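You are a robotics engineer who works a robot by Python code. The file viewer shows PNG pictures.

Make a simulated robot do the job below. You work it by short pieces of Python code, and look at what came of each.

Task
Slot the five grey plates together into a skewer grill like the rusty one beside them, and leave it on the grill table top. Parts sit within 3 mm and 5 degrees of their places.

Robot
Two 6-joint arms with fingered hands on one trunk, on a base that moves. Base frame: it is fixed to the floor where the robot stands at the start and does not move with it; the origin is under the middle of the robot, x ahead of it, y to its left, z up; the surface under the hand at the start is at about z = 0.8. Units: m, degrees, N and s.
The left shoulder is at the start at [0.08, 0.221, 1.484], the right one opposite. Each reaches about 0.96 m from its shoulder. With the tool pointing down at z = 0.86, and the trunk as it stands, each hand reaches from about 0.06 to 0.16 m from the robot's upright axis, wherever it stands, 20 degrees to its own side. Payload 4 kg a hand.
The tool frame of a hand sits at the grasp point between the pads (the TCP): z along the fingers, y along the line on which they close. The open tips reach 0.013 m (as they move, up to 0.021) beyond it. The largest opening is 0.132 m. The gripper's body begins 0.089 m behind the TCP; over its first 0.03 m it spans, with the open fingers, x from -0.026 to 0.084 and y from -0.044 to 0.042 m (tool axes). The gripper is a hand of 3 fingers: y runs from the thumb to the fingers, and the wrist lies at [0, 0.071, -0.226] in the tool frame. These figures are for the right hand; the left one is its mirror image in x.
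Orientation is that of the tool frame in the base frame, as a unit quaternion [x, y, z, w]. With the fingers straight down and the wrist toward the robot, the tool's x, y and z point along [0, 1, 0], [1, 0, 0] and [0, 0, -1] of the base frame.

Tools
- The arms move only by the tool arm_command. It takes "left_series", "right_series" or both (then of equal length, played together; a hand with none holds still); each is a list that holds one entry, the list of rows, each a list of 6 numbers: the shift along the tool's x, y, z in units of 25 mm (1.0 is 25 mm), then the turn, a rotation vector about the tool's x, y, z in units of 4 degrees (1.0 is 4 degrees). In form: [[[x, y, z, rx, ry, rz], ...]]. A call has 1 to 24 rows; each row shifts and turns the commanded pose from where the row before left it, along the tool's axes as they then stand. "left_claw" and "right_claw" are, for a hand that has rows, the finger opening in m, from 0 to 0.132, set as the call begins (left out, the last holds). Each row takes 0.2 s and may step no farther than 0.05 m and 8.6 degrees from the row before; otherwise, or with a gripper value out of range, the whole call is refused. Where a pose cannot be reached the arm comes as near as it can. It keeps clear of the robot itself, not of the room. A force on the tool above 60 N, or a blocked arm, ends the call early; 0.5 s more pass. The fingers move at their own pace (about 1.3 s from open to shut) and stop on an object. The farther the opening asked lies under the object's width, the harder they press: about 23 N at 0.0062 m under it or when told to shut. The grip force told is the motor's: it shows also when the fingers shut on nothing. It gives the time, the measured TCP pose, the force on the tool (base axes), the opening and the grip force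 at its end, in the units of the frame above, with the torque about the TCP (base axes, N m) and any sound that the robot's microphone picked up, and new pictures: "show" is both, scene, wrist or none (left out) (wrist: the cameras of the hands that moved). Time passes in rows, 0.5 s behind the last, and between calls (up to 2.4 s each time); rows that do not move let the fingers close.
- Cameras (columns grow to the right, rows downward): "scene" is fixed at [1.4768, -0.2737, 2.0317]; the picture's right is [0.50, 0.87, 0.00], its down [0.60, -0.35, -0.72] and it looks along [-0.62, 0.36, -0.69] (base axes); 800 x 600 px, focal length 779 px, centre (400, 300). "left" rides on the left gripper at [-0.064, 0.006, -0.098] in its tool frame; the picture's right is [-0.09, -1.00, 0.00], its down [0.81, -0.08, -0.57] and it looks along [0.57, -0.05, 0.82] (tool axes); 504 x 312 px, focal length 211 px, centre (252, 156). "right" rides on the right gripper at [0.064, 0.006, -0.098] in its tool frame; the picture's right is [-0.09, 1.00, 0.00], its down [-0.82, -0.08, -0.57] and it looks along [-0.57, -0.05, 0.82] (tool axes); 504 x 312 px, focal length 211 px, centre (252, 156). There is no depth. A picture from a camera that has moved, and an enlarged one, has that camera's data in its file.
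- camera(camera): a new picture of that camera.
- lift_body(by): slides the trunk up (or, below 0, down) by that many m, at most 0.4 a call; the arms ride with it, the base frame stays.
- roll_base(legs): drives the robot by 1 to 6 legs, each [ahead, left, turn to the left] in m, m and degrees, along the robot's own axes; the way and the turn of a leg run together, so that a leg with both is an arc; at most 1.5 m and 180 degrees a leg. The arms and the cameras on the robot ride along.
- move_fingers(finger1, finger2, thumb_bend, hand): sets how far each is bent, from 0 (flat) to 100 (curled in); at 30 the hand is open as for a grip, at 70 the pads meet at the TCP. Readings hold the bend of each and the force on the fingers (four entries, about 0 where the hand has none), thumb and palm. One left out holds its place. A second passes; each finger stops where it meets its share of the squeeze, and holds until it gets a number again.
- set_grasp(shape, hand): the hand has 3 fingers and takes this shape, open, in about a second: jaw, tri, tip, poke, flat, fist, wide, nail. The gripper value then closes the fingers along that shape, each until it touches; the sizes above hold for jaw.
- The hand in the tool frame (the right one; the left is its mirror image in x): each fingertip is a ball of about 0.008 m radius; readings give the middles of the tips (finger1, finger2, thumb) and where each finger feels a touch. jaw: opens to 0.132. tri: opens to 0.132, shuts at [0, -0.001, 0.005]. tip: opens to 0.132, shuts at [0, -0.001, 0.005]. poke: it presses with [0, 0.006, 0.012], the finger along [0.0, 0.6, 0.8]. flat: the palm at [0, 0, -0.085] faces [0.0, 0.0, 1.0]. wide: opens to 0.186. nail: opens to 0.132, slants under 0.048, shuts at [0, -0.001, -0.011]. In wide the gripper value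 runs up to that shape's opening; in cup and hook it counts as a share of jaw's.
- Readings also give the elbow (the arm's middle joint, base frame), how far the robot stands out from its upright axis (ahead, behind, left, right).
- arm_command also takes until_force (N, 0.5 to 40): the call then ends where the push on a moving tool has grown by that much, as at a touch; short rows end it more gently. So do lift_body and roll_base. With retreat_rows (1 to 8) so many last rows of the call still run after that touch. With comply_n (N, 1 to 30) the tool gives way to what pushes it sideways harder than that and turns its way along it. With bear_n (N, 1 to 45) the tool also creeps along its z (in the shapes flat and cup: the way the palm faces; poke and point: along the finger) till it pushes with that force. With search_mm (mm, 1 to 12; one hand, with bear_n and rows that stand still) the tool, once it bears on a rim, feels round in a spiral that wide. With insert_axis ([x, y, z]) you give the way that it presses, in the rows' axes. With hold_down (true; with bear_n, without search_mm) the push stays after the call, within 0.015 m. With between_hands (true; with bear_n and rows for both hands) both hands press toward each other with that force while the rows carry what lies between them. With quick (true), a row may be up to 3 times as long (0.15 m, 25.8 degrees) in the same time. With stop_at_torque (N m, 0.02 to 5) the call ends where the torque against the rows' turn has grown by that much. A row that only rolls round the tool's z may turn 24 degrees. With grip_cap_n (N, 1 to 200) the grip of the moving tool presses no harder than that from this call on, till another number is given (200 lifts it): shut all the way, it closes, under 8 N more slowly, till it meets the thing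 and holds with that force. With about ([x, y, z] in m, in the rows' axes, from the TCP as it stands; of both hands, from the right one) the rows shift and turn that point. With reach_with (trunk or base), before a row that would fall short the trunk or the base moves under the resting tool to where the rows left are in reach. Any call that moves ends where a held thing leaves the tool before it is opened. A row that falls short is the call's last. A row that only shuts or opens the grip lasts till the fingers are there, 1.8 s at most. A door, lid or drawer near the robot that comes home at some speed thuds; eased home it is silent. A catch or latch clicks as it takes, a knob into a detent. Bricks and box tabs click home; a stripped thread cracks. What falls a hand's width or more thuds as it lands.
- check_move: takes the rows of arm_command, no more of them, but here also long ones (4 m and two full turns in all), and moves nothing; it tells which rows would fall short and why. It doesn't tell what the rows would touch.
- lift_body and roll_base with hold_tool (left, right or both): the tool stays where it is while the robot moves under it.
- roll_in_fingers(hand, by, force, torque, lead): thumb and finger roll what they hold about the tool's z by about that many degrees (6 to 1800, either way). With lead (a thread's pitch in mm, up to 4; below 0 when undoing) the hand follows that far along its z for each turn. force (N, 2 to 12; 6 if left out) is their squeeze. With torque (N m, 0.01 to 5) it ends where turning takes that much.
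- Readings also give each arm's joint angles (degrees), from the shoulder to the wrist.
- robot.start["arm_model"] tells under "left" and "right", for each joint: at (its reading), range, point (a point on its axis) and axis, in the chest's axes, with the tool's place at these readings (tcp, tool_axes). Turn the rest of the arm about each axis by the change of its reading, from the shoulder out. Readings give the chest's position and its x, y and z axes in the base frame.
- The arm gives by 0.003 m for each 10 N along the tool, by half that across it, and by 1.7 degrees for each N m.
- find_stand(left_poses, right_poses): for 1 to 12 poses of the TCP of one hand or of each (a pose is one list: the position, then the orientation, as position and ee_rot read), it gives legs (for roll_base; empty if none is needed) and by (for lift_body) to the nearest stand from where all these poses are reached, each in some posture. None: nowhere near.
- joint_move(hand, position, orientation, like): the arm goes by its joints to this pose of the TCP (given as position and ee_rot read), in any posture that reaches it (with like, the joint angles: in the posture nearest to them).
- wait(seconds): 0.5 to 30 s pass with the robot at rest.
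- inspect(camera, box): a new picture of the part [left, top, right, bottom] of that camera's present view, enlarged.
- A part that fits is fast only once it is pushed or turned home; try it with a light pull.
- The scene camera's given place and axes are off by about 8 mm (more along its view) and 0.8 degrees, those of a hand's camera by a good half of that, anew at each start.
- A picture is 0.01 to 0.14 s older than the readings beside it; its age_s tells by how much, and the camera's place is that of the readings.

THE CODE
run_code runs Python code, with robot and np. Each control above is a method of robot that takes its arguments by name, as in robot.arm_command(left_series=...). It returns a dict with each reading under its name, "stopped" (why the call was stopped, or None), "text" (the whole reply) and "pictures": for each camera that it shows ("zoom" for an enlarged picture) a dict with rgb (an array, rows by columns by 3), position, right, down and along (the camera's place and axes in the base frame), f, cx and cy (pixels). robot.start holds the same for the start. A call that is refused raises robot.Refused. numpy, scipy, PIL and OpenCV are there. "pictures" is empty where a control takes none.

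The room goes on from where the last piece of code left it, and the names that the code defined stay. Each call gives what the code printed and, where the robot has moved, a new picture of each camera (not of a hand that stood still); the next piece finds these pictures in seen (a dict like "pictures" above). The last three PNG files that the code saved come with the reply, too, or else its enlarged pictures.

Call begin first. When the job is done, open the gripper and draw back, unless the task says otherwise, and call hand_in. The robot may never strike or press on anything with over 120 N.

Request:
begin()

```text
The code runs in /workdir/runs/start0.
clock: 0.0
left_position: [0.729, 0.2214, 1.0031]
left_ee_rot: [0.685, 0.685, 0.175, 0.175]
left_force: [-0.5, -0.3, -0.9]
left_ft_torque: [-0.01, -0.02, -0.02]
left_grip_width: 0.1318
left_finger_force: 0.1
left_shape: jaw
left_bend: [30.0, 30.0, 30.0]
left_finger forces: [0.0, 0.0, 0.0, 0.0, 0.1, 0.1]
left_fingertips: [[-0.0129, 0.0745, 0.0051], [0.013, 0.0744, 0.0053], [0.0008, -0.0749, 0.0035]]
left_joint angles: [0.0, 36.8, 0.0, 64.7, 0.0, -112.7, 0.0]
left_elbow: [0.3358, 0.2205, 1.2044]
right_position: [0.6362, 0.0373, 0.9993]
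right_ee_rot: [0.707, 0.707, -0.001, 0.0]
right_force: [0.1, -0.1, 0.8]
right_ft_torque: [-0.02, -0.02, 0.02]
right_grip_width: 0.1318
right_finger_force: 0.0
right_shape: jaw
right_bend: [30.0, 30.0, 30.0]
right_finger forces: [0.1, 0.0, 0.0, 0.1, 0.0, 0.0]
right_fingertips: [[0.0121, 0.0739, 0.0055], [-0.0121, 0.074, 0.0048], [-0.0004, -0.075, 0.0047]]
right_joint angles: [-22.4, 60.7, 0.0, 18.0, 15.7, -115.5, 24.4]
right_elbow: [0.3997, -0.0857, 1.3323]
trunk travel left (down, up): [-0.736, 0.104]
robot x, y, heading: [0.0012, -0.0004, 0.2]
stands out: [0.807, 0.29, 0.294, 0.313]
chest position: [0.0063, 0.0023, 1.4832]
chest axes: [[1.0, 0.0, -0.0038], [0.0, 1.0, -0.0008], [0.0038, 0.0008, 1.0]]
at 0 s; pictures: scene, right, left
```

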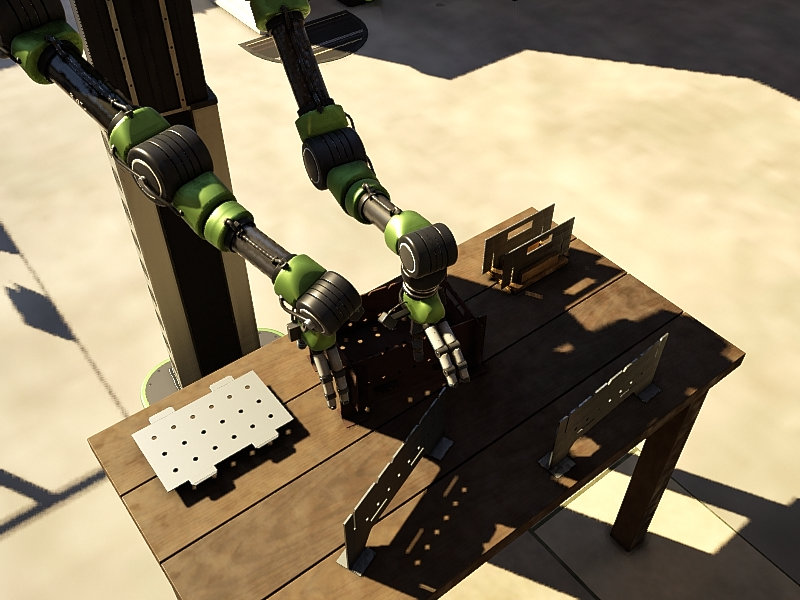

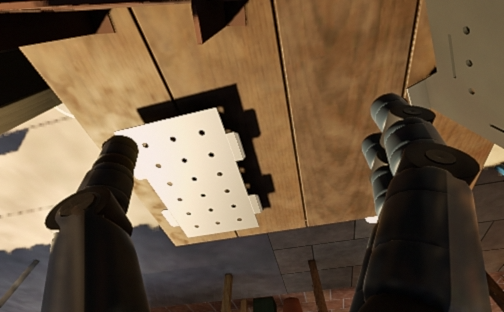

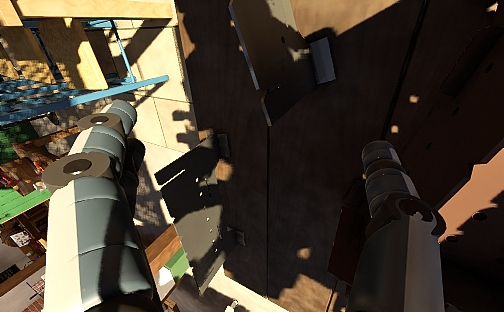

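```python
print(robot.start.keys())
print(robot.start['arm_model'])
for k,v in robot.start['pictures'].items():
    print(k,{a:b for a,b in v.items() if a!='rgb'})
r=robot.inspect(camera='scene',box=[300,250,520,440])
r=robot.inspect(camera='scene',box=[460,180,620,320])
r=robot.inspect(camera='scene',box=[110,350,330,520])
```

```text
dict_keys(['stopped', 'text', 'clock', 'left_position', 'left_ee_rot', 'left_force', 'left_ft_torque', 'left_grip_width', 'left_finger_force', 'left_shape', 'left_bend', 'left_finger forces', 'left_fingertips', 'left_joint angles', 'left_elbow', 'right_position', 'right_ee_rot', 'right_force', 'right_ft_torque', 'right_grip_width', 'right_finger_force', 'right_shape', 'right_bend', 'right_finger forces', 'right_fingertips', 'right_joint angles', 'right_elbow', 'trunk travel left (down, up)', 'robot x, y, heading', 'stands out', 'chest position', 'chest axes', 'pictures', 'arm_model'])
{'left': {'at': [0.0, 36.78, 0.0, 64.72, -0.01, -112.7, -0.01], 'range': [[-107.0, 107.0], [-66.0, 124.0], [0.0, 0.0], [2.0, 147.0], [-164.0, 164.0], [-115.0, 115.0], [-172.0, 172.0]], 'point': [[0.0739, 0.2196, 0.1042], [0.0743, 0.2197, 0.0006], [0.142, 0.2198, -0.0892], [0.3303, 0.2199, -0.276], [0.4452, 0.2199, -0.291], [0.6729, 0.2199, -0.2437], [0.6596, 0.2199, -0.3124]], 'axis': [[-0.0038, -0.0008, 1.0], [0.0, -1.0, -0.0008], [0.0, 0.0, 0.0], [0.0, -1.0, -0.0008], [-0.9791, 0.0002, -0.2032], [0.0, -1.0, -0.0009], [0.1903, -0.0009, 0.9817]], 'slides': [False, False, False, False, False, False, False], 'tcp': [0.7206, 0.2201, -0.4753], 'tool_axes': [[0.0001, 1.0, 0.0009], [0.8744, -0.0005, 0.4853], [0.4853, 0.0007, -0.8744]]}, 'right': {'at': [-22.39, 60.65, 0.0, 18.02, 15.69, -115.51, 24.44], 'range': [[-107.0, 107.0], [-66.0, 124.0], [0.0, 0.0], [2.0,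 147.0], [-164.0, 164.0], [-115.0, 115.0], [-172.0, 172.0]], 'point': [[0.0739, -0.2221, 0.1039], [0.0743, -0.222, 0.0003], [0.1652, -0.1846, -0.0545], [0.3943, -0.0902, -0.1491], [0.4869, -0.0522, -0.2074], [0.6979, 0.0348, -0.2522], [0.6532, 0.0348, -0.3061]], 'axis': [[0.0038, 0.0008, -1.0], [0.381, -0.9246, 0.0007], [0.0, 0.0, 0.0], [0.381, -0.9246, 0.0007], [0.9073, 0.3737, -0.1927], [0.3187, -0.9102, -0.2646], [-0.6382, 0.0003, -0.7698]], 'slides': [False, False, False, False, False, False, False], 'tcp': [0.6285, 0.0349, -0.4783], 'tool_axes': [[-0.0002, 1.0, 0.0005], [1.0, 0.0002, 0.0059], [0.0059, 0.0005, -1.0]]}}
scene {'position': array([ 1.4768, -0.2737,  2.0317]), 'right': array([0.4988, 0.8667, 0.    ]), 'down': array([ 0.6012, -0.346 , -0.7203]), 'along': array([-0.6243,  0.3593, -0.6937]), 'f': 778.8, 'cx': 400.0, 'cy': 300.0, 'age_s': 0.127}
right {'position': array([0.6437, 0.1004, 1.0977]), 'right': array([ 9.958e-01, -9.170e-02, -6.000e-04]), 'down': array([-0.0747, -0.8145,  0.5754]), 'along': array([-0.0533, -0.573 , -0.8179]), 'f': 211.0, 'cx': 252.0, 'cy': 156.0, 'age_s': 0.131}
left {'position': array([0.6862, 0.1581, 1.0903]), 'right': array([-0.8736, -0.0948, -0.4772]), 'down': array([-0.3441,  0.8138,  0.4682]), 'along': array([ 0.3441,  0.5733, -0.7436]), 'f': 211.0, 'cx': 252.0, 'cy': 156.0, 'age_s': 0.105}
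at 0 s; pictures: 002_zoom.png, 003_zoom.png, 004_zoom.png
```

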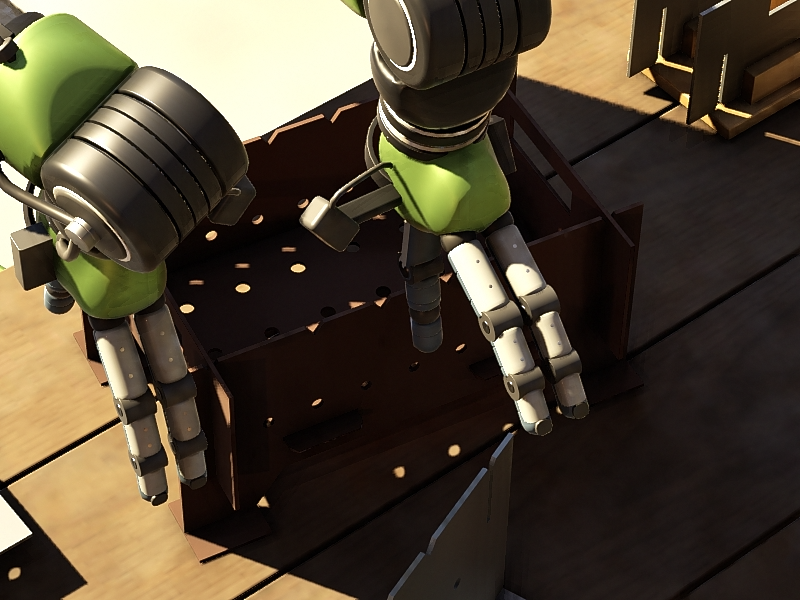

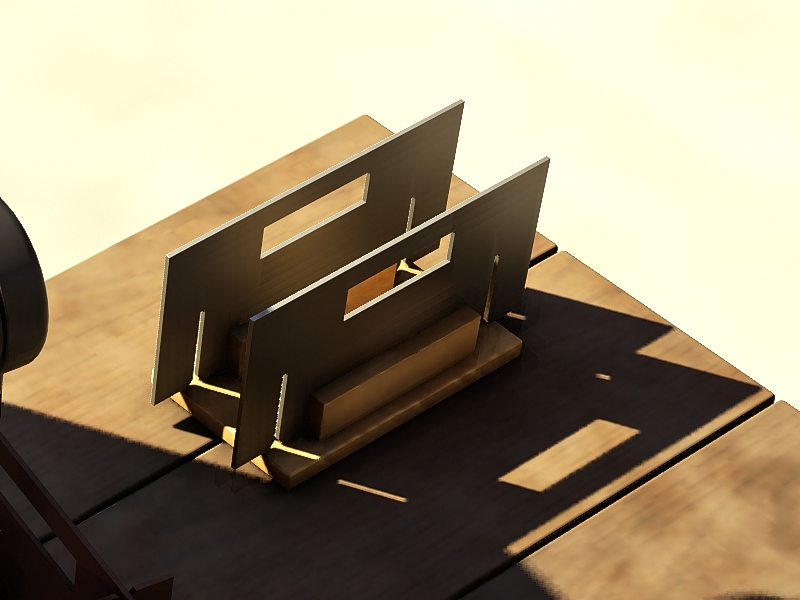

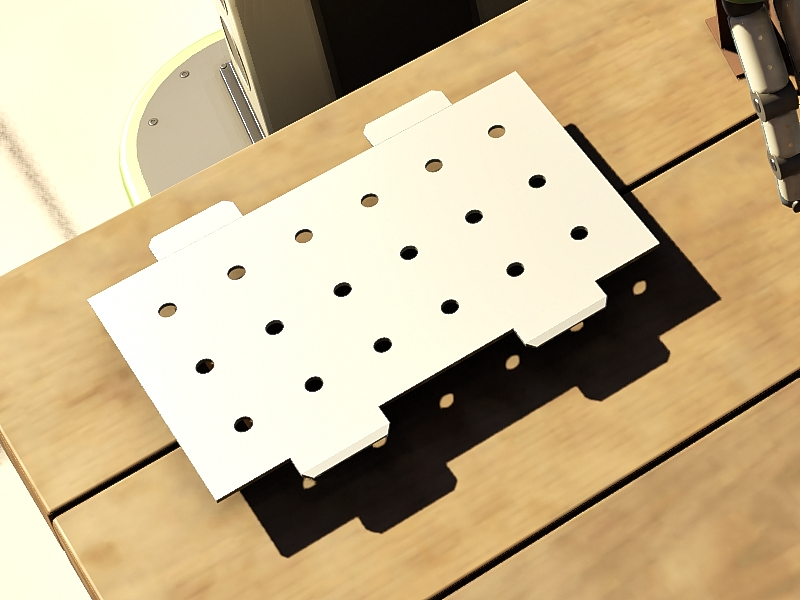

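```python
r=robot.inspect(camera='scene',box=[290,380,530,590])
r=robot.inspect(camera='scene',box=[510,320,720,490])
```

```text
at 0 s; pictures: 005_zoom.png, 006_zoom.png
```

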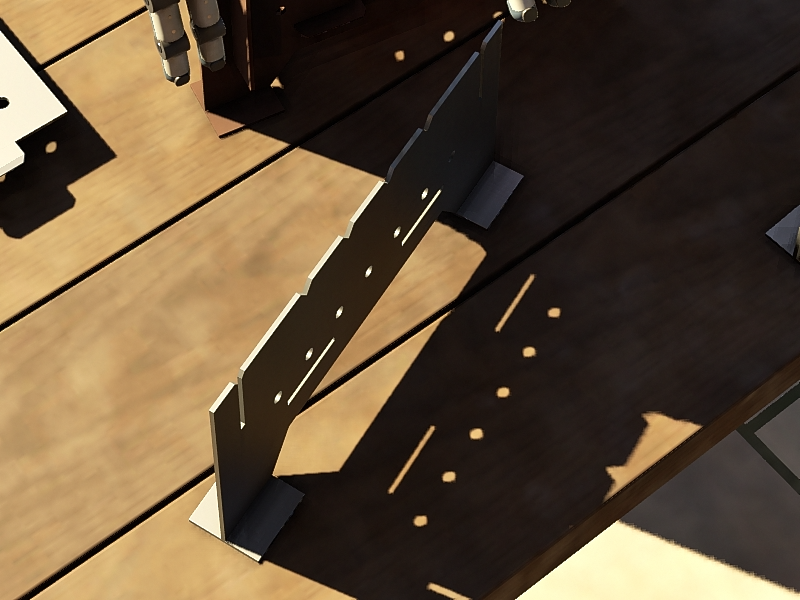

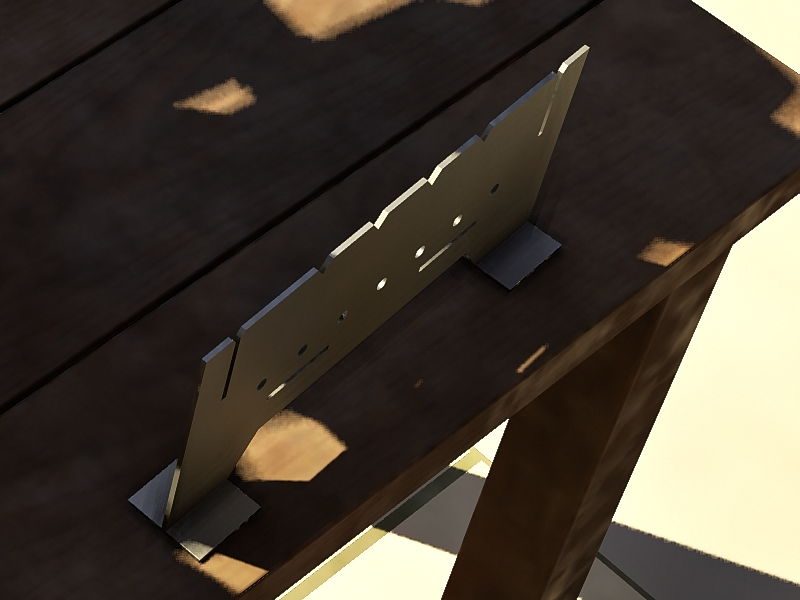

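```python
from scipy.spatial.transform import Rotation as Rot
from PIL import Image, ImageDraw
import cv2, time
np.set_printoptions(precision=4,suppress=True,linewidth=160)
S0=robot.start['pictures']['scene']
def ray(p,u,v):
    d=np.array(p['along'])+np.array(p['right'])*(u-p['cx'])/p['f']+np.array(p['down'])*(v-p['cy'])/p['f']
    return np.array(p['position']),d/np.linalg.norm(d)
def onz(p,u,v,z):
    o,d=ray(p,u,v); return o+d*(z-o[2])/d[2]
def proj(p,X):
    X=np.array(X,float)-np.array(p['position'])
    z=X@np.array(p['along'])
    return np.stack([p['cx']+p['f']*(X@np.array(p['right']))/z,p['cy']+p['f']*(X@np.array(p['down']))/z],-1)
def tri(obs):
    A=np.zeros((3,3));b=np.zeros(3)
    for p,u,v in obs:
        o,d=ray(p,u,v);M=np.eye(3)-np.outer(d,d);A+=M;b+=M@o
    X=np.linalg.solve(A,b)
    return X,[np.round(proj(p,X)-[u,v],1) for p,u,v in obs]
for n,(u,v) in dict(t1=(88,438),t2=(532,208),t3=(745,354),t4=(180,600),
   A_f1=(346,567),A_f2=(437,441),B_f1=(550,469),B_f2=(646,389),r1=(350,426),r2=(478,370),rack1=(514,294),rack2=(567,262)).items():
    print(n,onz(S0,u,v,0.8))
for n,(u,v) in dict(p1=(132,435),p2=(253,371),p3=(294,420),p4=(169,492)).items():
    print(n,onz(S0,u,v,0.83))
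print(robot.start['text'])
```

```text
t1 [ 0.4007 -0.3475  0.8   ]
t2 [0.2407 0.8335 0.8   ]
t3 [0.8778 0.9176 0.8   ]
t4 [ 0.8    -0.2976  0.8   ]
A_f1 [ 0.8839 -0.0372  0.8   ]
A_f2 [0.7418 0.2312 0.8   ]
B_f1 [0.9004 0.38   0.8   ]
B_f2 [0.845  0.6683 0.8   ]
r1 [0.6269 0.1028 0.8   ]
r2 [0.6318 0.4003 0.8   ]
rack1 [0.4818 0.6012 0.8   ]
rack2 [0.4543 0.7775 0.8   ]
p1 [ 0.4613 -0.2721  0.83  ]
p2 [ 0.4266 -0.0139  0.83  ]
p3 [0.5814 0.0071 0.83  ]
p4 [ 0.6161 -0.2504  0.83  ]
clock: 0.0
left_position: [0.729, 0.2214, 1.0031]
left_ee_rot: [0.685, 0.685, 0.175, 0.175]
left_force: [-0.5, -0.3, -0.9]
left_ft_torque: [-0.01, -0.02, -0.02]
left_grip_width: 0.1318
left_finger_force: 0.1
left_shape: jaw
left_bend: [30.0, 30.0, 30.0]
left_finger forces: [0.0, 0.0, 0.0, 0.0, 0.1, 0.1]
left_fingertips: [[-0.0129, 0.0745, 0.0051], [0.013, 0.0744, 0.0053], [0.0008, -0.0749, 0.0035]]
left_joint angles: [0.0, 36.8, 0.0, 64.7, 0.0, -112.7, 0.0]
left_elbow: [0.3358, 0.2205, 1.2044]
right_position: [0.6362, 0.0373, 0.9993]
right_ee_rot: [0.707, 0.707, -0.001, 0.0]
right_force: [0.1, -0.1, 0.8]
right_ft_torque: [-0.02, -0.02, 0.02]
right_grip_width: 0.1318
right_finger_force: 0.0
right_shape: jaw
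right_bend: [30.0, 30.0, 30.0]
right_finger forces: [0.1, 0.0, 0.0, 0.1, 0.0, 0.0]
right_fingertips: [[0.0121, 0.0739, 0.0055], [-0.0121, 0.074, 0.0048], [-0.0004, -0.075, 0.0047]]
right_joint angles: [-22.4, 60.7, 0.0, 18.0, 15.7, -115.5, 24.4]
right_elbow: [0.3997, -0.0857, 1.3323]
trunk travel left (down, up): [-0.736, 0.104]
robot x, y, heading: [0.0012, -0.0004, 0.2]
stands out: [0.807, 0.29, 0.294, 0.313]
chest position: [0.0063, 0.0023, 1.4832]
chest axes: [[1.0, 0.0, -0.0038], [0.0, 1.0, -0.0008], [0.0038, 0.0008, 1.0]]
at 0 s; pictures: none, as the robot has not moved
```

```python
ST={'r':robot.start}
def upd(r):
    ST['r']=r; return r
def pose(h):
    r=ST['r']; return np.array(r[h+'_position'],float),Rot.from_quat(r[h+'_ee_rot']).as_matrix()
def mkrows(p0,R0,p1,R1,n):
    rv=Rot.from_matrix(R0.T@R1).as_rotvec(); rows=[]
    for i in range(n):
        Ri=R0@Rot.from_rotvec(rv*i/n).as_matrix()
        rows.append(list(Ri.T@(p1-p0)/n/0.025)+list(np.degrees(rv/n)/4))
    return [[float(x) for x in r] for r in rows]
def nrows(p0,R0,p1,R1,step,astep):
    a=np.degrees(np.linalg.norm(Rot.from_matrix(R0.T@R1).as_rotvec()))
    return max(1,int(np.ceil(np.linalg.norm(p1-p0)/step-1e-6)),int(np.ceil(a/astep-1e-6)))
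def brief(r,hs=('left','right')):
    for h in hs:
        R=Rot.from_quat(r[h+'_ee_rot']).as_matrix()
        print(h,'p',np.array(r[h+'_position']),'y',R[:,1].round(3),'z',R[:,2].round(3),'F',r[h+'_force'],'T',r[h+'_ft_torque'],'w',r[h+'_grip_width'],'gf',r[h+'_finger_force'],'J',r[h+'_joint angles'])
    if r.get('stopped'): print('STOPPED',r['stopped'])
    ex=[l for l in r['text'].split('\n') if not l.startswith(('left_','right_','clock','trunk','robot x','stands','chest','at '))]
    if ex: print('  ',' | '.join(ex))
def move(h,p1=None,R1=None,d=None,step=0.03,astep=6,claw=None,quiet=False,**kw):
    p0,R0=pose(h)
    if d is not None: p1=p0+np.array(d,float)
    p1=p0 if p1 is None else np.array(p1,float); R1=R0 if R1 is None else R1
    n=nrows(p0,R0,p1,R1,step,astep); rows=mkrows(p0,R0,p1,R1,n)
    for i in range(0,n,24):
        a={h+'_series':[rows[i:i+24]]}
        if claw is not None: a[h+'_claw']=claw
        r=upd(robot.arm_command(**a,**kw))
        if r['stopped']: break
    if not quiet: brief(r,[h])
    return r
def chk(h,p1,R1=None,n=8):
    p0,R0=pose(h); R1=R0 if R1 is None else R1
    r=robot.check_move(**{h+'_series':[mkrows(p0,R0,np.array(p1,float),R1,n)]})
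    print(r['text']); return r
def frame(z,y):
    z=np.array(z,float);z/=np.linalg.norm(z);y=np.array(y,float);y=y-z*(y@z);y/=np.linalg.norm(y)
    return np.stack([np.cross(y,z),y,z],1)
def quat(R): return [float(x) for x in Rot.from_matrix(R).as_quat()]
def Rz(a): return Rot.from_euler('z',a,degrees=True).as_matrix()
r=upd(robot.lift_body(by=0.09)); brief(r)
move('right',d=[-0.1,-0.25,0.05])
move('left',d=[-0.05,0.0,0.12])
```

```text
left p [0.7289 0.2222 1.0909] y [ 0.88  -0.001  0.476] z [ 0.476 -0.002 -0.88 ] F [0.1, -0.4, -0.5] T [0.01, 0.01, -0.02] w 0.1318 gf 0.0 J [0.1, 36.8, 0.0, 64.6, 0.0, -112.7, -0.1]
right p [0.6368 0.0371 1.0898] y [ 1.     0.    -0.003] z [-0.003  0.    -1.   ] F [0.1, -0.7, 0.0] T [0.02, 0.03, 0.0] w 0.1318 gf 0.0 J [-22.4, 61.0, 0.0, 17.4, 15.7, -115.4, 24.4]
right p [0.6359 0.0349 1.0894] y [ 1.     0.    -0.003] z [-0.003  0.    -1.   ] F [-0.1, -0.4, 0.0] T [0.0, -0.02, 0.0] w 0.1318 gf 0.1 J [-22.3, 59.6, 0.0, 20.3, 15.7, -116.8, 24.7]
   right hand out of reach, approached as far as the arm can: row 1 (row 1: joint 5 at its end (1 is at the shoulder); short by 0.027 m and 0.0 degrees) | right joints allow a turn about the tool's z of: [0.0, 0.0]
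left p [0.7228 0.2229 1.1078] y [ 0.88  -0.001  0.476] z [ 0.476 -0.002 -0.88 ] F [-0.2, 0.8, 0.4] T [0.0, 0.01, 0.0] w 0.1318 gf 0.1 J [0.1, 36.0, 0.0, 68.7, 0.0, -115.9, -0.1]
   left hand out of reach, approached as far as the arm can: row 1 (row 1: joint 5 at its end (1 is at the shoulder); short by 0.01 m and 0.0 degrees) | left joints allow a turn about the tool's z of: [170.0, -170.0]
at 4 s; pictures: scene, right, left
```

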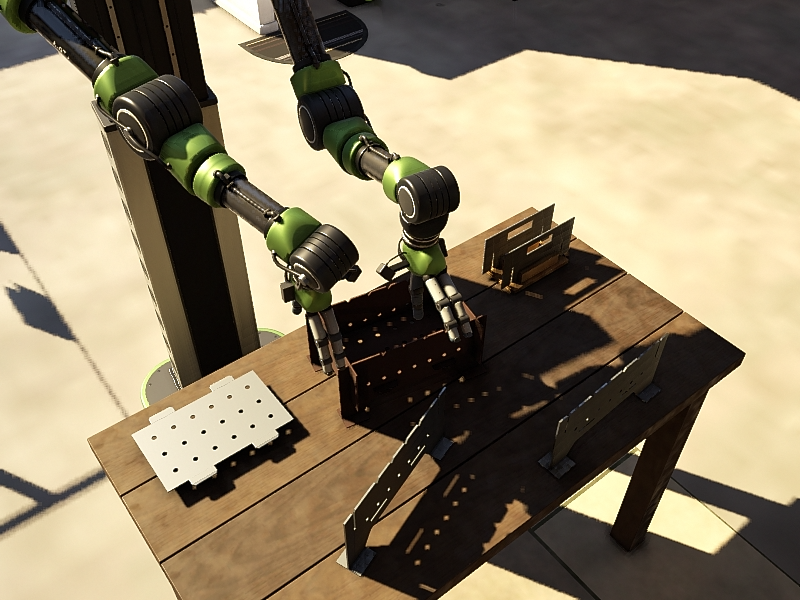

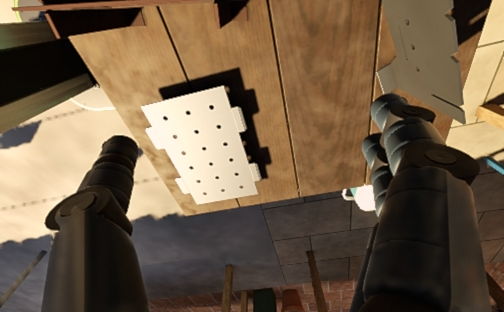

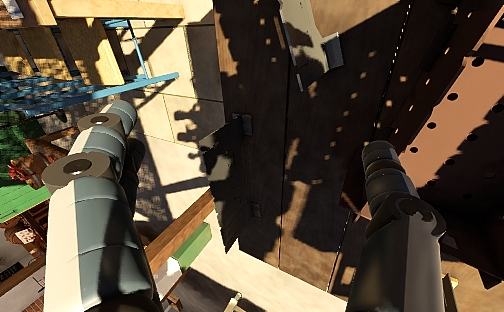

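```python
from scipy.optimize import least_squares
AM=robot.start['arm_model']
IDX=[0,1,3,4,5,6]
def rodr(a,t):
    K=np.array([[0,-a[2],a[1]],[a[2],0,-a[0]],[-a[1],a[0],0]]);return np.eye(3)+np.sin(t)*K+(1-np.cos(t))*K@K
MD={}
for h in AM:
    m=AM[h]; ax=np.array(m['axis']); ax[IDX]/=np.linalg.norm(ax[IDX],axis=1)[:,None]
    MD[h]=dict(at=np.array(m['at']),rng=np.array(m['range']),pt=np.array(m['point']),ax=ax,tcp=np.array(m['tcp']),R=Rot.from_matrix(np.array(m['tool_axes']).T).as_matrix())
def fk(h,q,full=False):
    m=MD[h];R=np.eye(3);t=np.zeros(3);pts=[];axs=[]
    for i in IDX:
        pts.append(R@m['pt'][i]+t);axs.append(R@m['ax'][i])
        Ri=rodr(m['ax'][i],np.radians(q[i]-m['at'][i])); ti=m['pt'][i]-Ri@m['pt'][i]
        t=R@ti+t;R=R@Ri
    if full: return R@m['tcp']+t,R@m['R'],np.array(pts),np.array(axs)
    return R@m['tcp']+t,R@m['R']
def chest():
    r=ST['r'];return np.array(r['chest position']),np.array(r['chest axes']).T
def ik1(h,p,R,q0,ch=None,iters=40):
    c,C=chest() if ch is None else ch
    pl=C.T@(np.array(p)-c);Rl=C.T@R;q=np.array(q0,float);m=MD[h]
    for it in range(iters):
        P,Q,pts,axs=fk(h,q,True)
        E=Rl@Q.T
        w=Rot.from_matrix(E).as_rotvec()
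        e=np.r_[pl-P,0.3*w]
        if np.linalg.norm(e)<2e-4: return q,True
        J=np.vstack([np.cross(axs,P-pts).T,0.3*axs.T])
        dq=J.T@np.linalg.solve(J@J.T+1e-4*np.eye(6),e)
        mx=np.abs(dq).max()
        if mx>0.5:dq*=0.5/mx
        q[IDX]+=np.degrees(dq); q=np.clip(q,m['rng'][:,0],m['rng'][:,1])
    return q,False
def margin(h,q):
    m=MD[h];return np.minimum(q-m['rng'][:,0],m['rng'][:,1]-q)[IDX].min()
def iks(h,p,R,ch=None):
    c,C=chest() if ch is None else ch
    out=[];d=C.T@(np.array(p)-c)-MD[h]['pt'][1];az=np.degrees(np.arctan2(d[1],d[0]))*(1 if h=='left' else -1)
    for a,b in [(0,-60),(0,60),(110,-60),(110,60),(-110,-60),(-110,60)]:
        for g in (-110,0,110):
            q,ok=ik1(h,p,R,[np.clip(az,-100,100),40,0,60,a,b,g],(c,C),30)
            if ok and not any(np.abs(q-o).max()<3 for o in out): out.append(q)
    return sorted(out,key=lambda q:-margin(h,q))
for h in ('left','right'):
    c,C=chest();P,Q=fk(h,ST['r'][h+'_joint angles']);print(c+C@P,pose(h)[0],np.degrees(Rot.from_matrix((C@Q).T@pose(h)[1]).as_rotvec()))
t=time.time()
for a in range(0,360,30):
    R=Rz(a)@frame([0,0,-1],[1,0,0])
    print(a,[q.round().astype(int).tolist() for q in iks('right',[0.6,-0.15,1.05],R)])
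print(time.time()-t, chest())
```

```text
[0.7182 0.2219 1.1106] [0.7228 0.2229 1.1078] [ 0.4064 -0.0805  0.0725]
[0.6323 0.0346 1.0934] [0.6361 0.0352 1.0896] [0.2334 0.0267 0.0567]
0 []
30 []
60 []
90 [[-15, 26, 0, 75, 139, 108, 95], [-15, 26, 0, 75, -41, -108, -85]]
120 [[-15, 20, 0, 84, -38, -91, -110], [-15, 20, 0, 84, 142, 91, 70]]
150 [[-13, 15, 0, 91, -27, -76, -137], [-13, 15, 0, 91, 153, 76, 43]]
180 [[-9, 12, 0, 94, -6, -67, -171]]
210 [[-4, 13, 0, 93, 17, -70, 154], [-4, 13, 0, 93, -163, 70, -26]]
240 [[-1, 17, 0, 88, 34, -83, 123], [-1, 17, 0, 88, -146, 83, -57]]
270 [[0, 22, 0, 80, -139, 99, -82], [0, 22, 0, 80, 41, -99, 98]]
300 []
330 []
4.74300742149353 (array([0.0055, 0.0012, 1.5732]), array([[ 1.    ,  0.    ,  0.0038],
       [ 0.    ,  1.    ,  0.0008],
       [-0.0038, -0.0008,  1.    ]]))
at 4 s; pictures: none, as the robot has not moved
```

```python
DOWN=lambda a: Rz(a)@frame([0,0,-1],[1,0,0])   # a = heading of tool y
def jm(h,p,R,like=None):
    a=dict(hand=h,position=[float(x) for x in p],orientation=quat(R))
    if like is not None: a['like']=[float(x) for x in like]
    r=upd(robot.joint_move(**a)); brief(r,[h]); return r
def show(h,p,R,ch=None):
    s=iks(h,p,R,ch); print(h,np.round(p,3),[(q.round().astype(int).tolist(),int(margin(h,q))) for q in s]); return s
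s=show('right',[0.5,-0.3,1.12],DOWN(120))
s2=show('left',[0.45,0.55,1.14],DOWN(-110))
```

```text
right [ 0.5  -0.3   1.12] [([3, 5, 0, 116, -33, -95, -133], 19), ([3, 5, 0, 116, 147, 95, 47], 16)]
left [0.45 0.55 1.14] [([37, 13, 0, 108, -20, -87, -153], 19), ([37, 13, 0, 108, 160, 87, 27], 4)]
at 4 s; pictures: none, as the robot has not moved
```

```python
jm('right',[0.5,-0.3,1.12],DOWN(120),s[0])
jm('left',[0.45,0.55,1.14],DOWN(-110),s2[0])
```

```text
right p [ 0.4999 -0.3001  1.1196] y [-0.504  0.864  0.   ] z [ 0.  0. -1.] F [-0.6, -0.9, -0.3] T [-0.02, 0.01, 0.0] w 0.1318 gf 0.1 J [2.7, 4.7, 0.0, 116.4, -32.8, -95.5, -133.7]
left p [0.4489 0.5508 1.1402] y [-0.341 -0.94  -0.001] z [ 0.004 -0.001 -1.   ] F [-0.1, 1.0, 0.3] T [0.01, 0.0, 0.02] w 0.1318 gf 0.1 J [37.4, 13.1, 0.0, 109.2, -20.2, -87.1, -152.7]
at 12 s; pictures: scene, right, left
```

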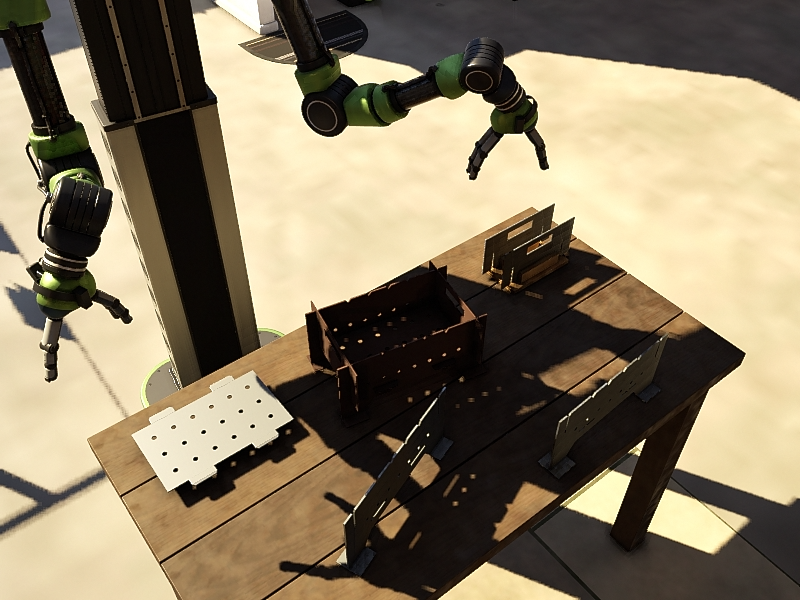

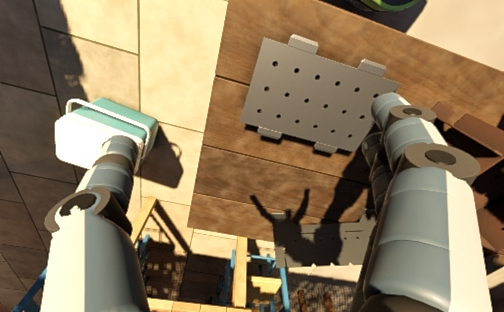

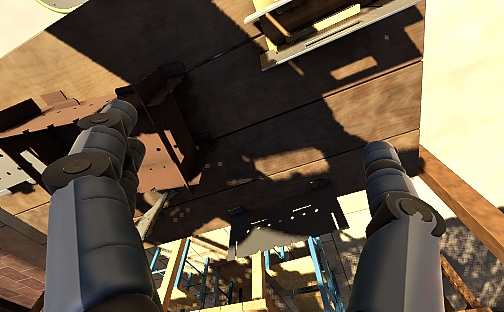

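```python
P={}
def save(p,name,g=1.0,scale=1):
    im=(255*(p['rgb']/255.)**g).astype(np.uint8)
    if scale!=1: im=cv2.resize(im,None,fx=scale,fy=scale,interpolation=cv2.INTER_CUBIC)
    Image.fromarray(im).save(name+'.png')
def zoom(cam,box,name,g=0.7,out=True):
    p=robot.inspect(camera=cam,box=[int(b) for b in box])['pictures']['zoom'];P[name]=p
    if out: save(p,name,g)
    return p
p=zoom('scene',[290,250,510,435],'rust',0.45)
print({a:b for a,b in p.items() if a!='rgb'},p['rgb'].shape)
p=zoom('right',[230,15,420,165],'fp_r1',1)
print({a:b for a,b in p.items() if a!='rgb'},p['rgb'].shape)
zoom('scene',[300,330,433,430],'rust2',0.45)
```

```text
{'position': array([ 1.4768, -0.2737,  2.0317]), 'right': array([0.4988, 0.8667, 0.    ]), 'down': array([ 0.6012, -0.346 , -0.7203]), 'along': array([-0.6243,  0.3593, -0.6937]), 'f': 2525.9, 'cx': 400.0, 'cy': 162.2, 'age_s': 0.113} (600, 800, 3)
{'position': array([ 0.4419, -0.3249,  1.2173]), 'right': array([-0.4191,  0.908 , -0.0004]), 'down': array([0.743 , 0.3432, 0.5747]), 'along': array([ 0.5219,  0.2406, -0.8184]), 'f': 439.0, 'cx': 100.2, 'cy': 293.3, 'age_s': 0.118} (312, 504, 3)
at 12 s; pictures: rust.png, fp_r1.png, rust2.png
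```

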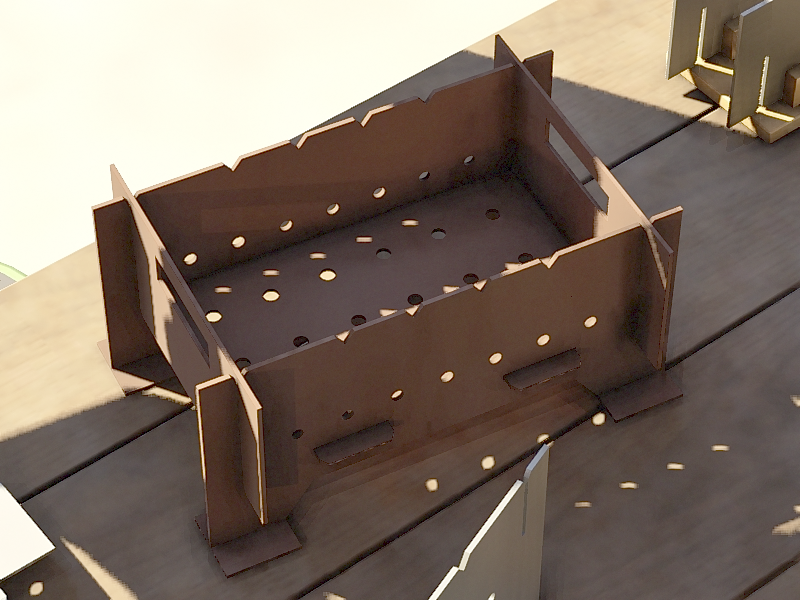

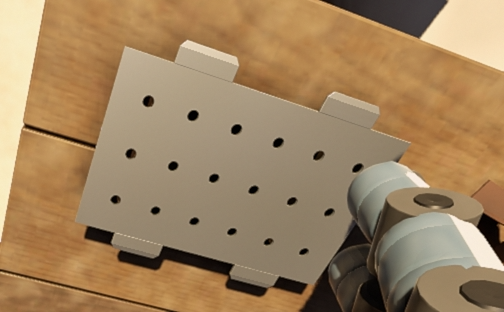

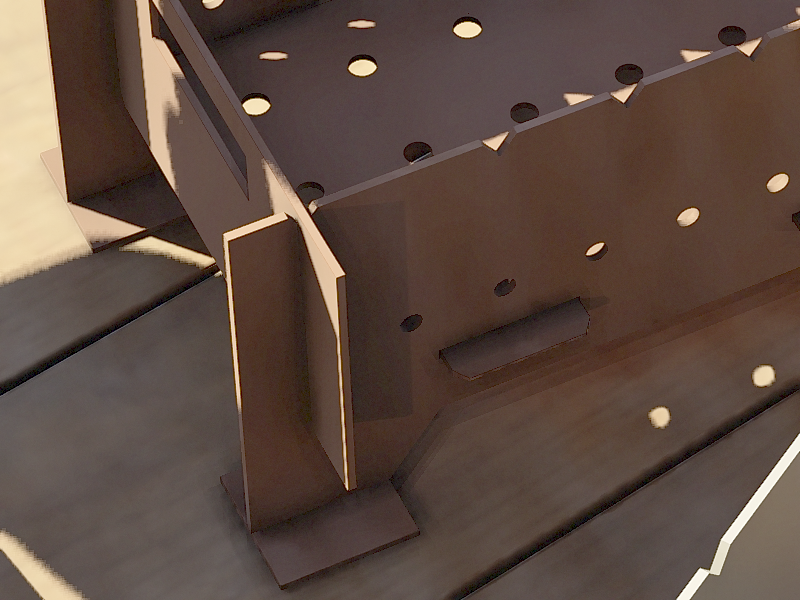

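```python
import pickle
def hires(cam,name,s=3,box=None):
    W,H=(800,600) if cam=='scene' else (504,312)
    tw,th=W//s,H//s
    if cam=='scene' and s in (3,6): tw,th={3:(264,198),6:(132,99)}[s]
    k=W/tw
    if box is None: box=[0,0,W,H]
    nx=int(np.ceil((box[2]-box[0])/tw));ny=int(np.ceil((box[3]-box[1])/th))
    nx=min(nx,W//tw);ny=min(ny,H//th)
    x0=int(max(0,min(box[0],W-nx*tw)));y0=int(max(0,min(box[1],H-ny*th)))
    im=np.zeros((ny*H,nx*W,3),np.uint8)
    for j in range(ny):
        for i in range(nx):
            p=robot.inspect(camera=cam,box=[x0+i*tw,y0+j*th,x0+(i+1)*tw,y0+(j+1)*th])['pictures']['zoom']
            im[j*H:(j+1)*H,i*W:(i+1)*W]=p['rgb']
            if i==0 and j==0: q=dict(p)
    q['rgb']=im;q['cam']=cam
    if cam!='scene': q['tcp']=pose(cam)
    P[name]=q
    return q
t=time.time()
q=hires('right','r1',3); save(q,'r1'); print(time.time()-t,{a:b for a,b in q.items() if a!='rgb'})
q=hires('scene','s1',4,[100,180,700,600]); save(q,'s1',0.7); print(time.time()-t,{a:b for a,b in q.items() if a!='rgb'},q['rgb'].shape)
```

```text
5.276211977005005 {'position': array([ 0.4419, -0.3249,  1.2173]), 'right': array([-0.4191,  0.908 , -0.0004]), 'down': array([0.743 , 0.3432, 0.5747]), 'along': array([ 0.5219,  0.2406, -0.8184]), 'f': 633.1, 'cx': 756.0, 'cy': 468.0, 'age_s': 0.118, 'cam': 'right', 'tcp': (array([ 0.5007, -0.2987,  1.1211]), array([[-0.8637, -0.5041, -0.0019],
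       [-0.5041,  0.8637, -0.0005],
       [ 0.0019,  0.0005, -1.    ]]))}
17.27030324935913 {'position': array([ 1.4768, -0.2737,  2.0317]), 'right': array([0.4988, 0.8667, 0.    ]), 'down': array([ 0.6012, -0.346 , -0.7203]), 'along': array([-0.6243,  0.3593, -0.6937]), 'f': 3115.3, 'cx': 1200.0, 'cy': 600.0, 'age_s': 0.113, 'cam': 'scene'} (1800, 2400, 3)
at 12 s; pictures: r1.png
```

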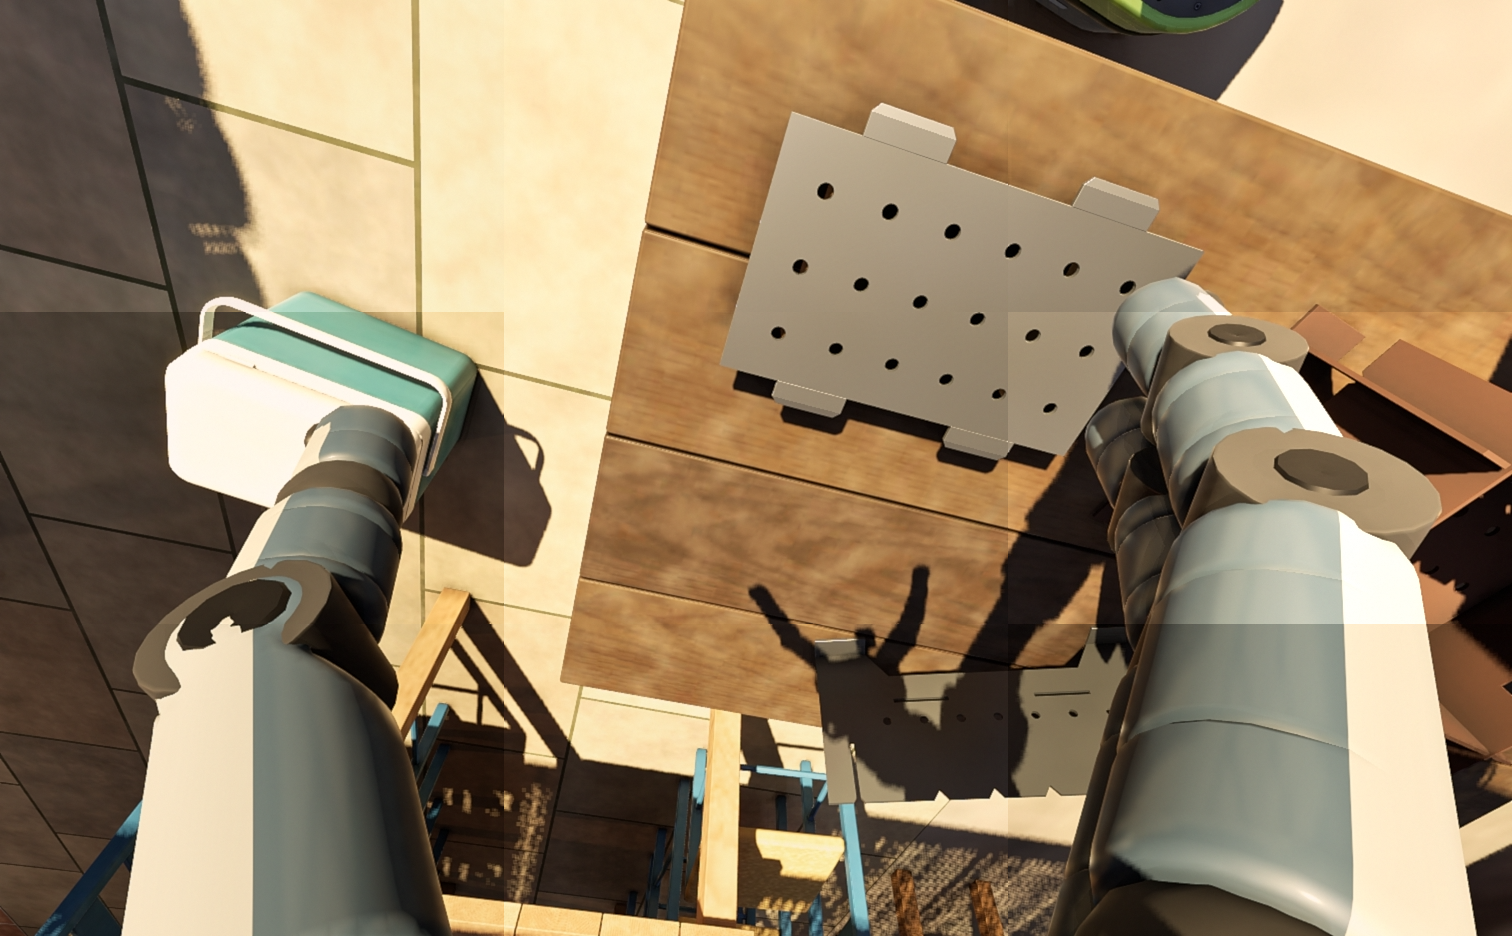

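```python
def z2s(u,v,box):  # zoom pixel -> scene pixel, box padded to 4:3
    w=max(box[2]-box[0],(box[3]-box[1])*4/3);k=w/800
    return (box[0]+box[2])/2+(u-400)*k,(box[1]+box[3])/2+(v-300)*k
b=[110,350,330,520]
sc=[z2s(*x,b) for x in [(88,299),(516,71),(659,240),(217,499)]]
rr=[(792,112),(1203,250),(1062,455),(720,362)]
C=[]
for s_,r_ in zip(sc,rr):
    X,e=tri([(S0,*s_),(P['r1'],*r_)]);C.append(X);print(X,e)
print([np.linalg.norm(C[i]-C[(i+1)%4]) for i in range(4)])
print(tri([(S0,88,438),(P['r1'],690,-100)]))
r=upd(robot.wait(seconds=0.5));brief(r)
r=upd(robot.wait(seconds=0.5));brief(r)
print(r['text'])
```

```text
[ 0.4678 -0.2822  0.8371] [array([-4.8,  2.7]), array([17.1,  7.1])]
[ 0.4263 -0.019   0.823 ] [array([-1.8,  4. ]), array([17.1,  0.7])]
[0.5822 0.0004 0.8286] [array([-2.3,  4.2]), array([13.1,  2.9])]
[ 0.6182 -0.2605  0.8334] [array([-4.7,  2.9]), array([13.2,  4.6])]
[np.float64(0.2668261125873814), np.float64(0.15727078735527195), np.float64(0.2633516737338168), np.float64(0.1519905570652219)]
(array([ 0.4127, -0.36  ,  0.8167]), [array([-7.5,  2. ]), array([25.5, 18.7])])
left p [0.4491 0.5506 1.14  ] y [-0.341 -0.94  -0.001] z [ 0.004 -0.001 -1.   ] F [0.0, 0.4, 0.0] T [0.0, -0.02, -0.02] w 0.1318 gf 0.0 J [37.4, 13.1, 0.0, 109.2, -20.3, -87.1, -152.7]
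right p [ 0.5006 -0.2987  1.1211] y [-0.504  0.864  0.001] z [-0.002 -0.001 -1.   ] F [-0.4, -0.6, 0.0] T [-0.01, 0.02, 0.03] w 0.1318 gf 0.1 J [2.7, 4.8, 0.0, 116.2, -32.8, -95.5, -133.6]
left p [0.4491 0.5506 1.14  ] y [-0.341 -0.94  -0.001] z [ 0.004 -0.001 -1.   ] F [0.2, 0.3, 0.3] T [0.0, -0.01, 0.0] w 0.1318 gf 0.1 J [37.4, 13.1, 0.0, 109.2, -20.2, -87.1, -152.7]
right p [ 0.5006 -0.2987  1.1211] y [-0.504  0.864  0.001] z [-0.002 -0.001 -1.   ] F [-0.6, -0.6, -0.2] T [0.03, 0.02, 0.0] w 0.1318 gf 0.0 J [2.7, 4.8, 0.0, 116.2, -32.8, -95.5, -133.6]
clock: 13.4
left_position: [0.4491, 0.5506, 1.14]
left_ee_rot: [0.985, -0.173, 0.002, 0.0]
left_force: [0.2, 0.3, 0.3]
left_mean force: [-0.03, -0.21, 0.08]
left_ft_torque: [0.0, -0.01, 0.0]
left_grip_width: 0.1318
left_finger_force: 0.1
left_shape: jaw
left_bend: [30.0, 30.0, 30.0]
left_finger forces: [0.0, 0.0, 0.0, 0.0, 0.0, 0.0]
left_fingertips: [[-0.0129, 0.0745, 0.0051], [0.013, 0.0744, 0.0053], [0.0008, -0.0749, 0.0035]]
left_joint angles: [37.4, 13.1, 0.0, 109.2, -20.2, -87.1, -152.7]
left_elbow: [0.1765, 0.2952, 1.2181]
right_position: [0.5006, -0.2987, 1.1211]
right_ee_rot: [-0.261, 0.965, 0.0, -0.001]
right_force: [-0.6, -0.6, -0.2]
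right_mean force: [-0.07, -0.01, 0.0]
right_ft_torque: [0.03, 0.02, 0.0]
right_grip_width: 0.1318
right_finger_force: 0.0
right_shape: jaw
right_bend: [30.0, 30.0, 30.0]
right_finger forces: [0.1, 0.1, 0.1, 0.0, 0.0, 0.0]
right_fingertips: [[0.0121, 0.0739, 0.0055], [-0.0121, 0.074, 0.0048], [-0.0004, -0.075, 0.0047]]
right_joint angles: [2.7, 4.8, 0.0, 116.2, -32.8, -95.5, -133.6]
right_elbow: [0.1491, -0.2268, 1.2037]
trunk travel left (down, up): [-0.826, 0.014]
robot x, y, heading: [0.0012, -0.0004, 0.2]
stands out: [0.551, 0.29, 0.634, 0.378]
chest position: [0.0031, 0.0016, 1.573]
chest axes: [[1.0, 0.0, -0.0021], [0.0, 1.0, -0.0006], [0.0021, 0.0006, 1.0]]
at 13 s; pictures: scene
```

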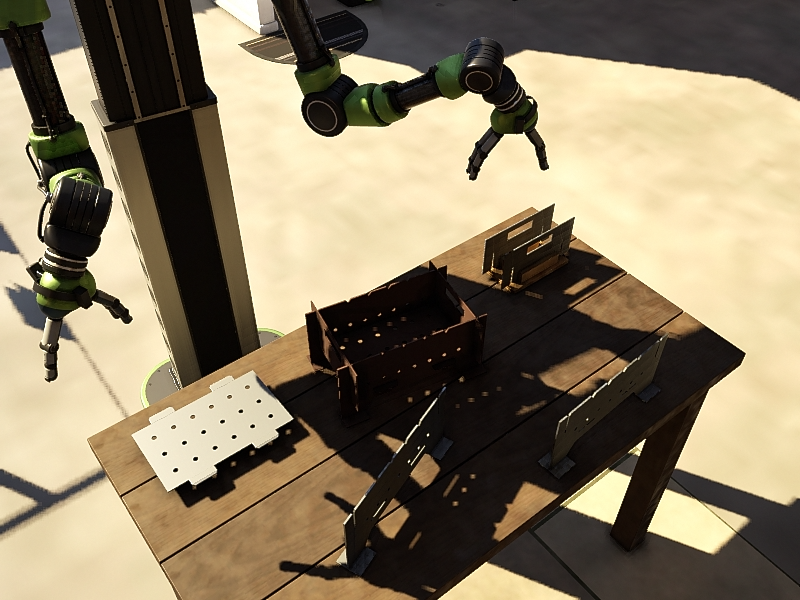

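```python
def camR(p): return np.stack([p['right'],p['down'],p['along']],1)
def orth(M): U,_,V=np.linalg.svd(M);return U@V
CT={}
for h in ('left','right'):
    p=robot.start['pictures'][h];R=Rot.from_quat(robot.start[h+'_ee_rot']).as_matrix()
    CT[h]=(R.T@(p['position']-np.array(robot.start[h+'_position'])),orth(R.T@camR(p)));print(CT[h])
def lookpose(h,cpos,tgt,roll,uv=(252,90)):
    dc=np.array([(uv[0]-252)/211,(uv[1]-156)/211,1.]);dt=CT[h][1]@dc;dt/=np.linalg.norm(dt)
    d=np.array(tgt,float)-cpos;d/=np.linalg.norm(d)
    Ft=frame(dt,[0,1,0]);ref=np.array([1,0,0.]) if abs(d[0])<0.9 else np.array([0,1.,0])
    Fw=frame(d,ref)@Rz(roll);R=Fw@Ft.T
    return np.array(cpos)-R@CT[h][0],R
def bestlook(h,cpos,tgt,rolls=range(0,360,30),uv=(252,90),near=True):
    q0=np.array(ST['r'][h+'_joint angles']);out=[]
    for ro in rolls:
        p,R=lookpose(h,np.array(cpos,float),tgt,ro,uv)
        q,ok=ik1(h,p,R,q0)
        if ok: out.append((ro,p,R,q));print(ro,p.round(3),'z',R[:,2].round(2),'y',R[:,1].round(2),q.round(),int(margin(h,q)))
    return out
FC=np.array([0.52,-0.14,0.83])
for cp in ([0.48,-0.14,1.12],[0.70,-0.16,1.10],[0.5,-0.42,1.0]):
    print(cp);bestlook('right',cp,FC)
```

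```text
(array([-0.0633,  0.0043, -0.097 ]), array([[-0.0948,  0.8138,  0.5733],
       [-0.9955, -0.0774, -0.0548],
       [-0.0002, -0.5759,  0.8175]]))
(array([ 0.063 ,  0.0074, -0.0985]), array([[-0.0917, -0.8153, -0.5718],
       [ 0.9958, -0.0755, -0.0521],
       [-0.0007, -0.5741,  0.8188]]))
[0.48, -0.14, 1.12]
60 [ 0.467 -0.151  1.004] z [ 0.4   0.13 -0.91] y [ 0.49 -0.87  0.1 ] [   4.   -7.    0.  107.   42. -100.   54.] 15
180 [ 0.5   -0.11   1.009] z [ 0.1  -0.3  -0.95] y [-0.99 -0.   -0.11] [ -29.   -1.    0.  100.  -37.  -66. -152.] 20
210 [ 0.514 -0.116  1.011] z [-0.04 -0.25 -0.97] y [-0.86  0.5  -0.09] [ -27.    8.    0.   91.  -44.  -83. -128.] 32
240 [ 0.524 -0.129  1.012] z [-0.14 -0.13 -0.98] y [-0.5   0.87 -0.04] [ -22.   15.    0.   83.  -44.  -99. -108.] 16
270 [ 0.525 -0.144  1.012] z [-0.17  0.03 -0.99] y [-0.    1.    0.03] [ -16.   20.    0.   77.  -38. -113.  -88.] 2
[0.7, -0.16, 1.1]
[0.5, -0.42, 1.0]
240 [ 0.535 -0.319  0.952] z [-0.22  0.76 -0.61] y [-0.5   0.45  0.74] [  27.   27.    0.   50.   20.  -77. -152.] 20
at 13 s; pictures: none, as the robot has not moved
```

```python
def settle():
    return upd(robot.wait(seconds=0.5))
def view(h,name,p,R,s=3,box=None,g=1.0):
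    r=move(h,p,R,step=0.04,astep=8);settle()
    q=hires(h,name,s,box);save(q,name,g);return q
p,R=lookpose('right',np.array([0.48,-0.14,1.12]),FC,240);view('right','r2',p,R,box=[0,0,504,208])
p,R=lookpose('right',np.array([0.48,-0.16,1.12]),FC,180);view('right','r3',p,R,box=[0,0,504,208])
p,R=lookpose('right',np.array([0.5,-0.42,1.0]),FC,240);view('right','r4',p,R,box=[0,0,504,208])
```

```text
right p [ 0.5259 -0.1307  1.0099] y [-0.497  0.867 -0.044] z [-0.139 -0.129 -0.982] F [0.6, 0.0, -0.7] T [0.0, 0.0, -0.01] w 0.1318 gf 0.0 J [-22.2, 14.4, 0.0, 83.5, -44.0, -98.5, -107.8]
   right joints allow a turn about the tool's z of: [30.0, -60.0]
right p [ 0.4983 -0.1217  1.011 ] y [-0.994  0.007 -0.108] z [ 0.103 -0.235 -0.966] F [-0.1, -0.8, 0.2] T [0.02, 0.01, -0.01] w 0.1318 gf 0.1 J [-25.3, -3.8, 0.0, 104.5, -31.8, -64.0, -153.9]
   right joints allow a turn about the tool's z of: [90.0, -10.0]
right p [ 0.5325 -0.3179  0.9524] y [-0.496  0.452  0.741] z [-0.218  0.761 -0.61 ] F [-0.9, 0.2, 0.8] T [0.0, -0.03, -0.01] w 0.1318 gf 0.0 J [27.1, 25.1, 0.0, 53.4, 19.9, -78.8, -151.5]
   right joints allow a turn about the tool's z of: [50.0, -20.0]
at 23 s; pictures: scene, right, r2.png, r3.png, r4.png
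```

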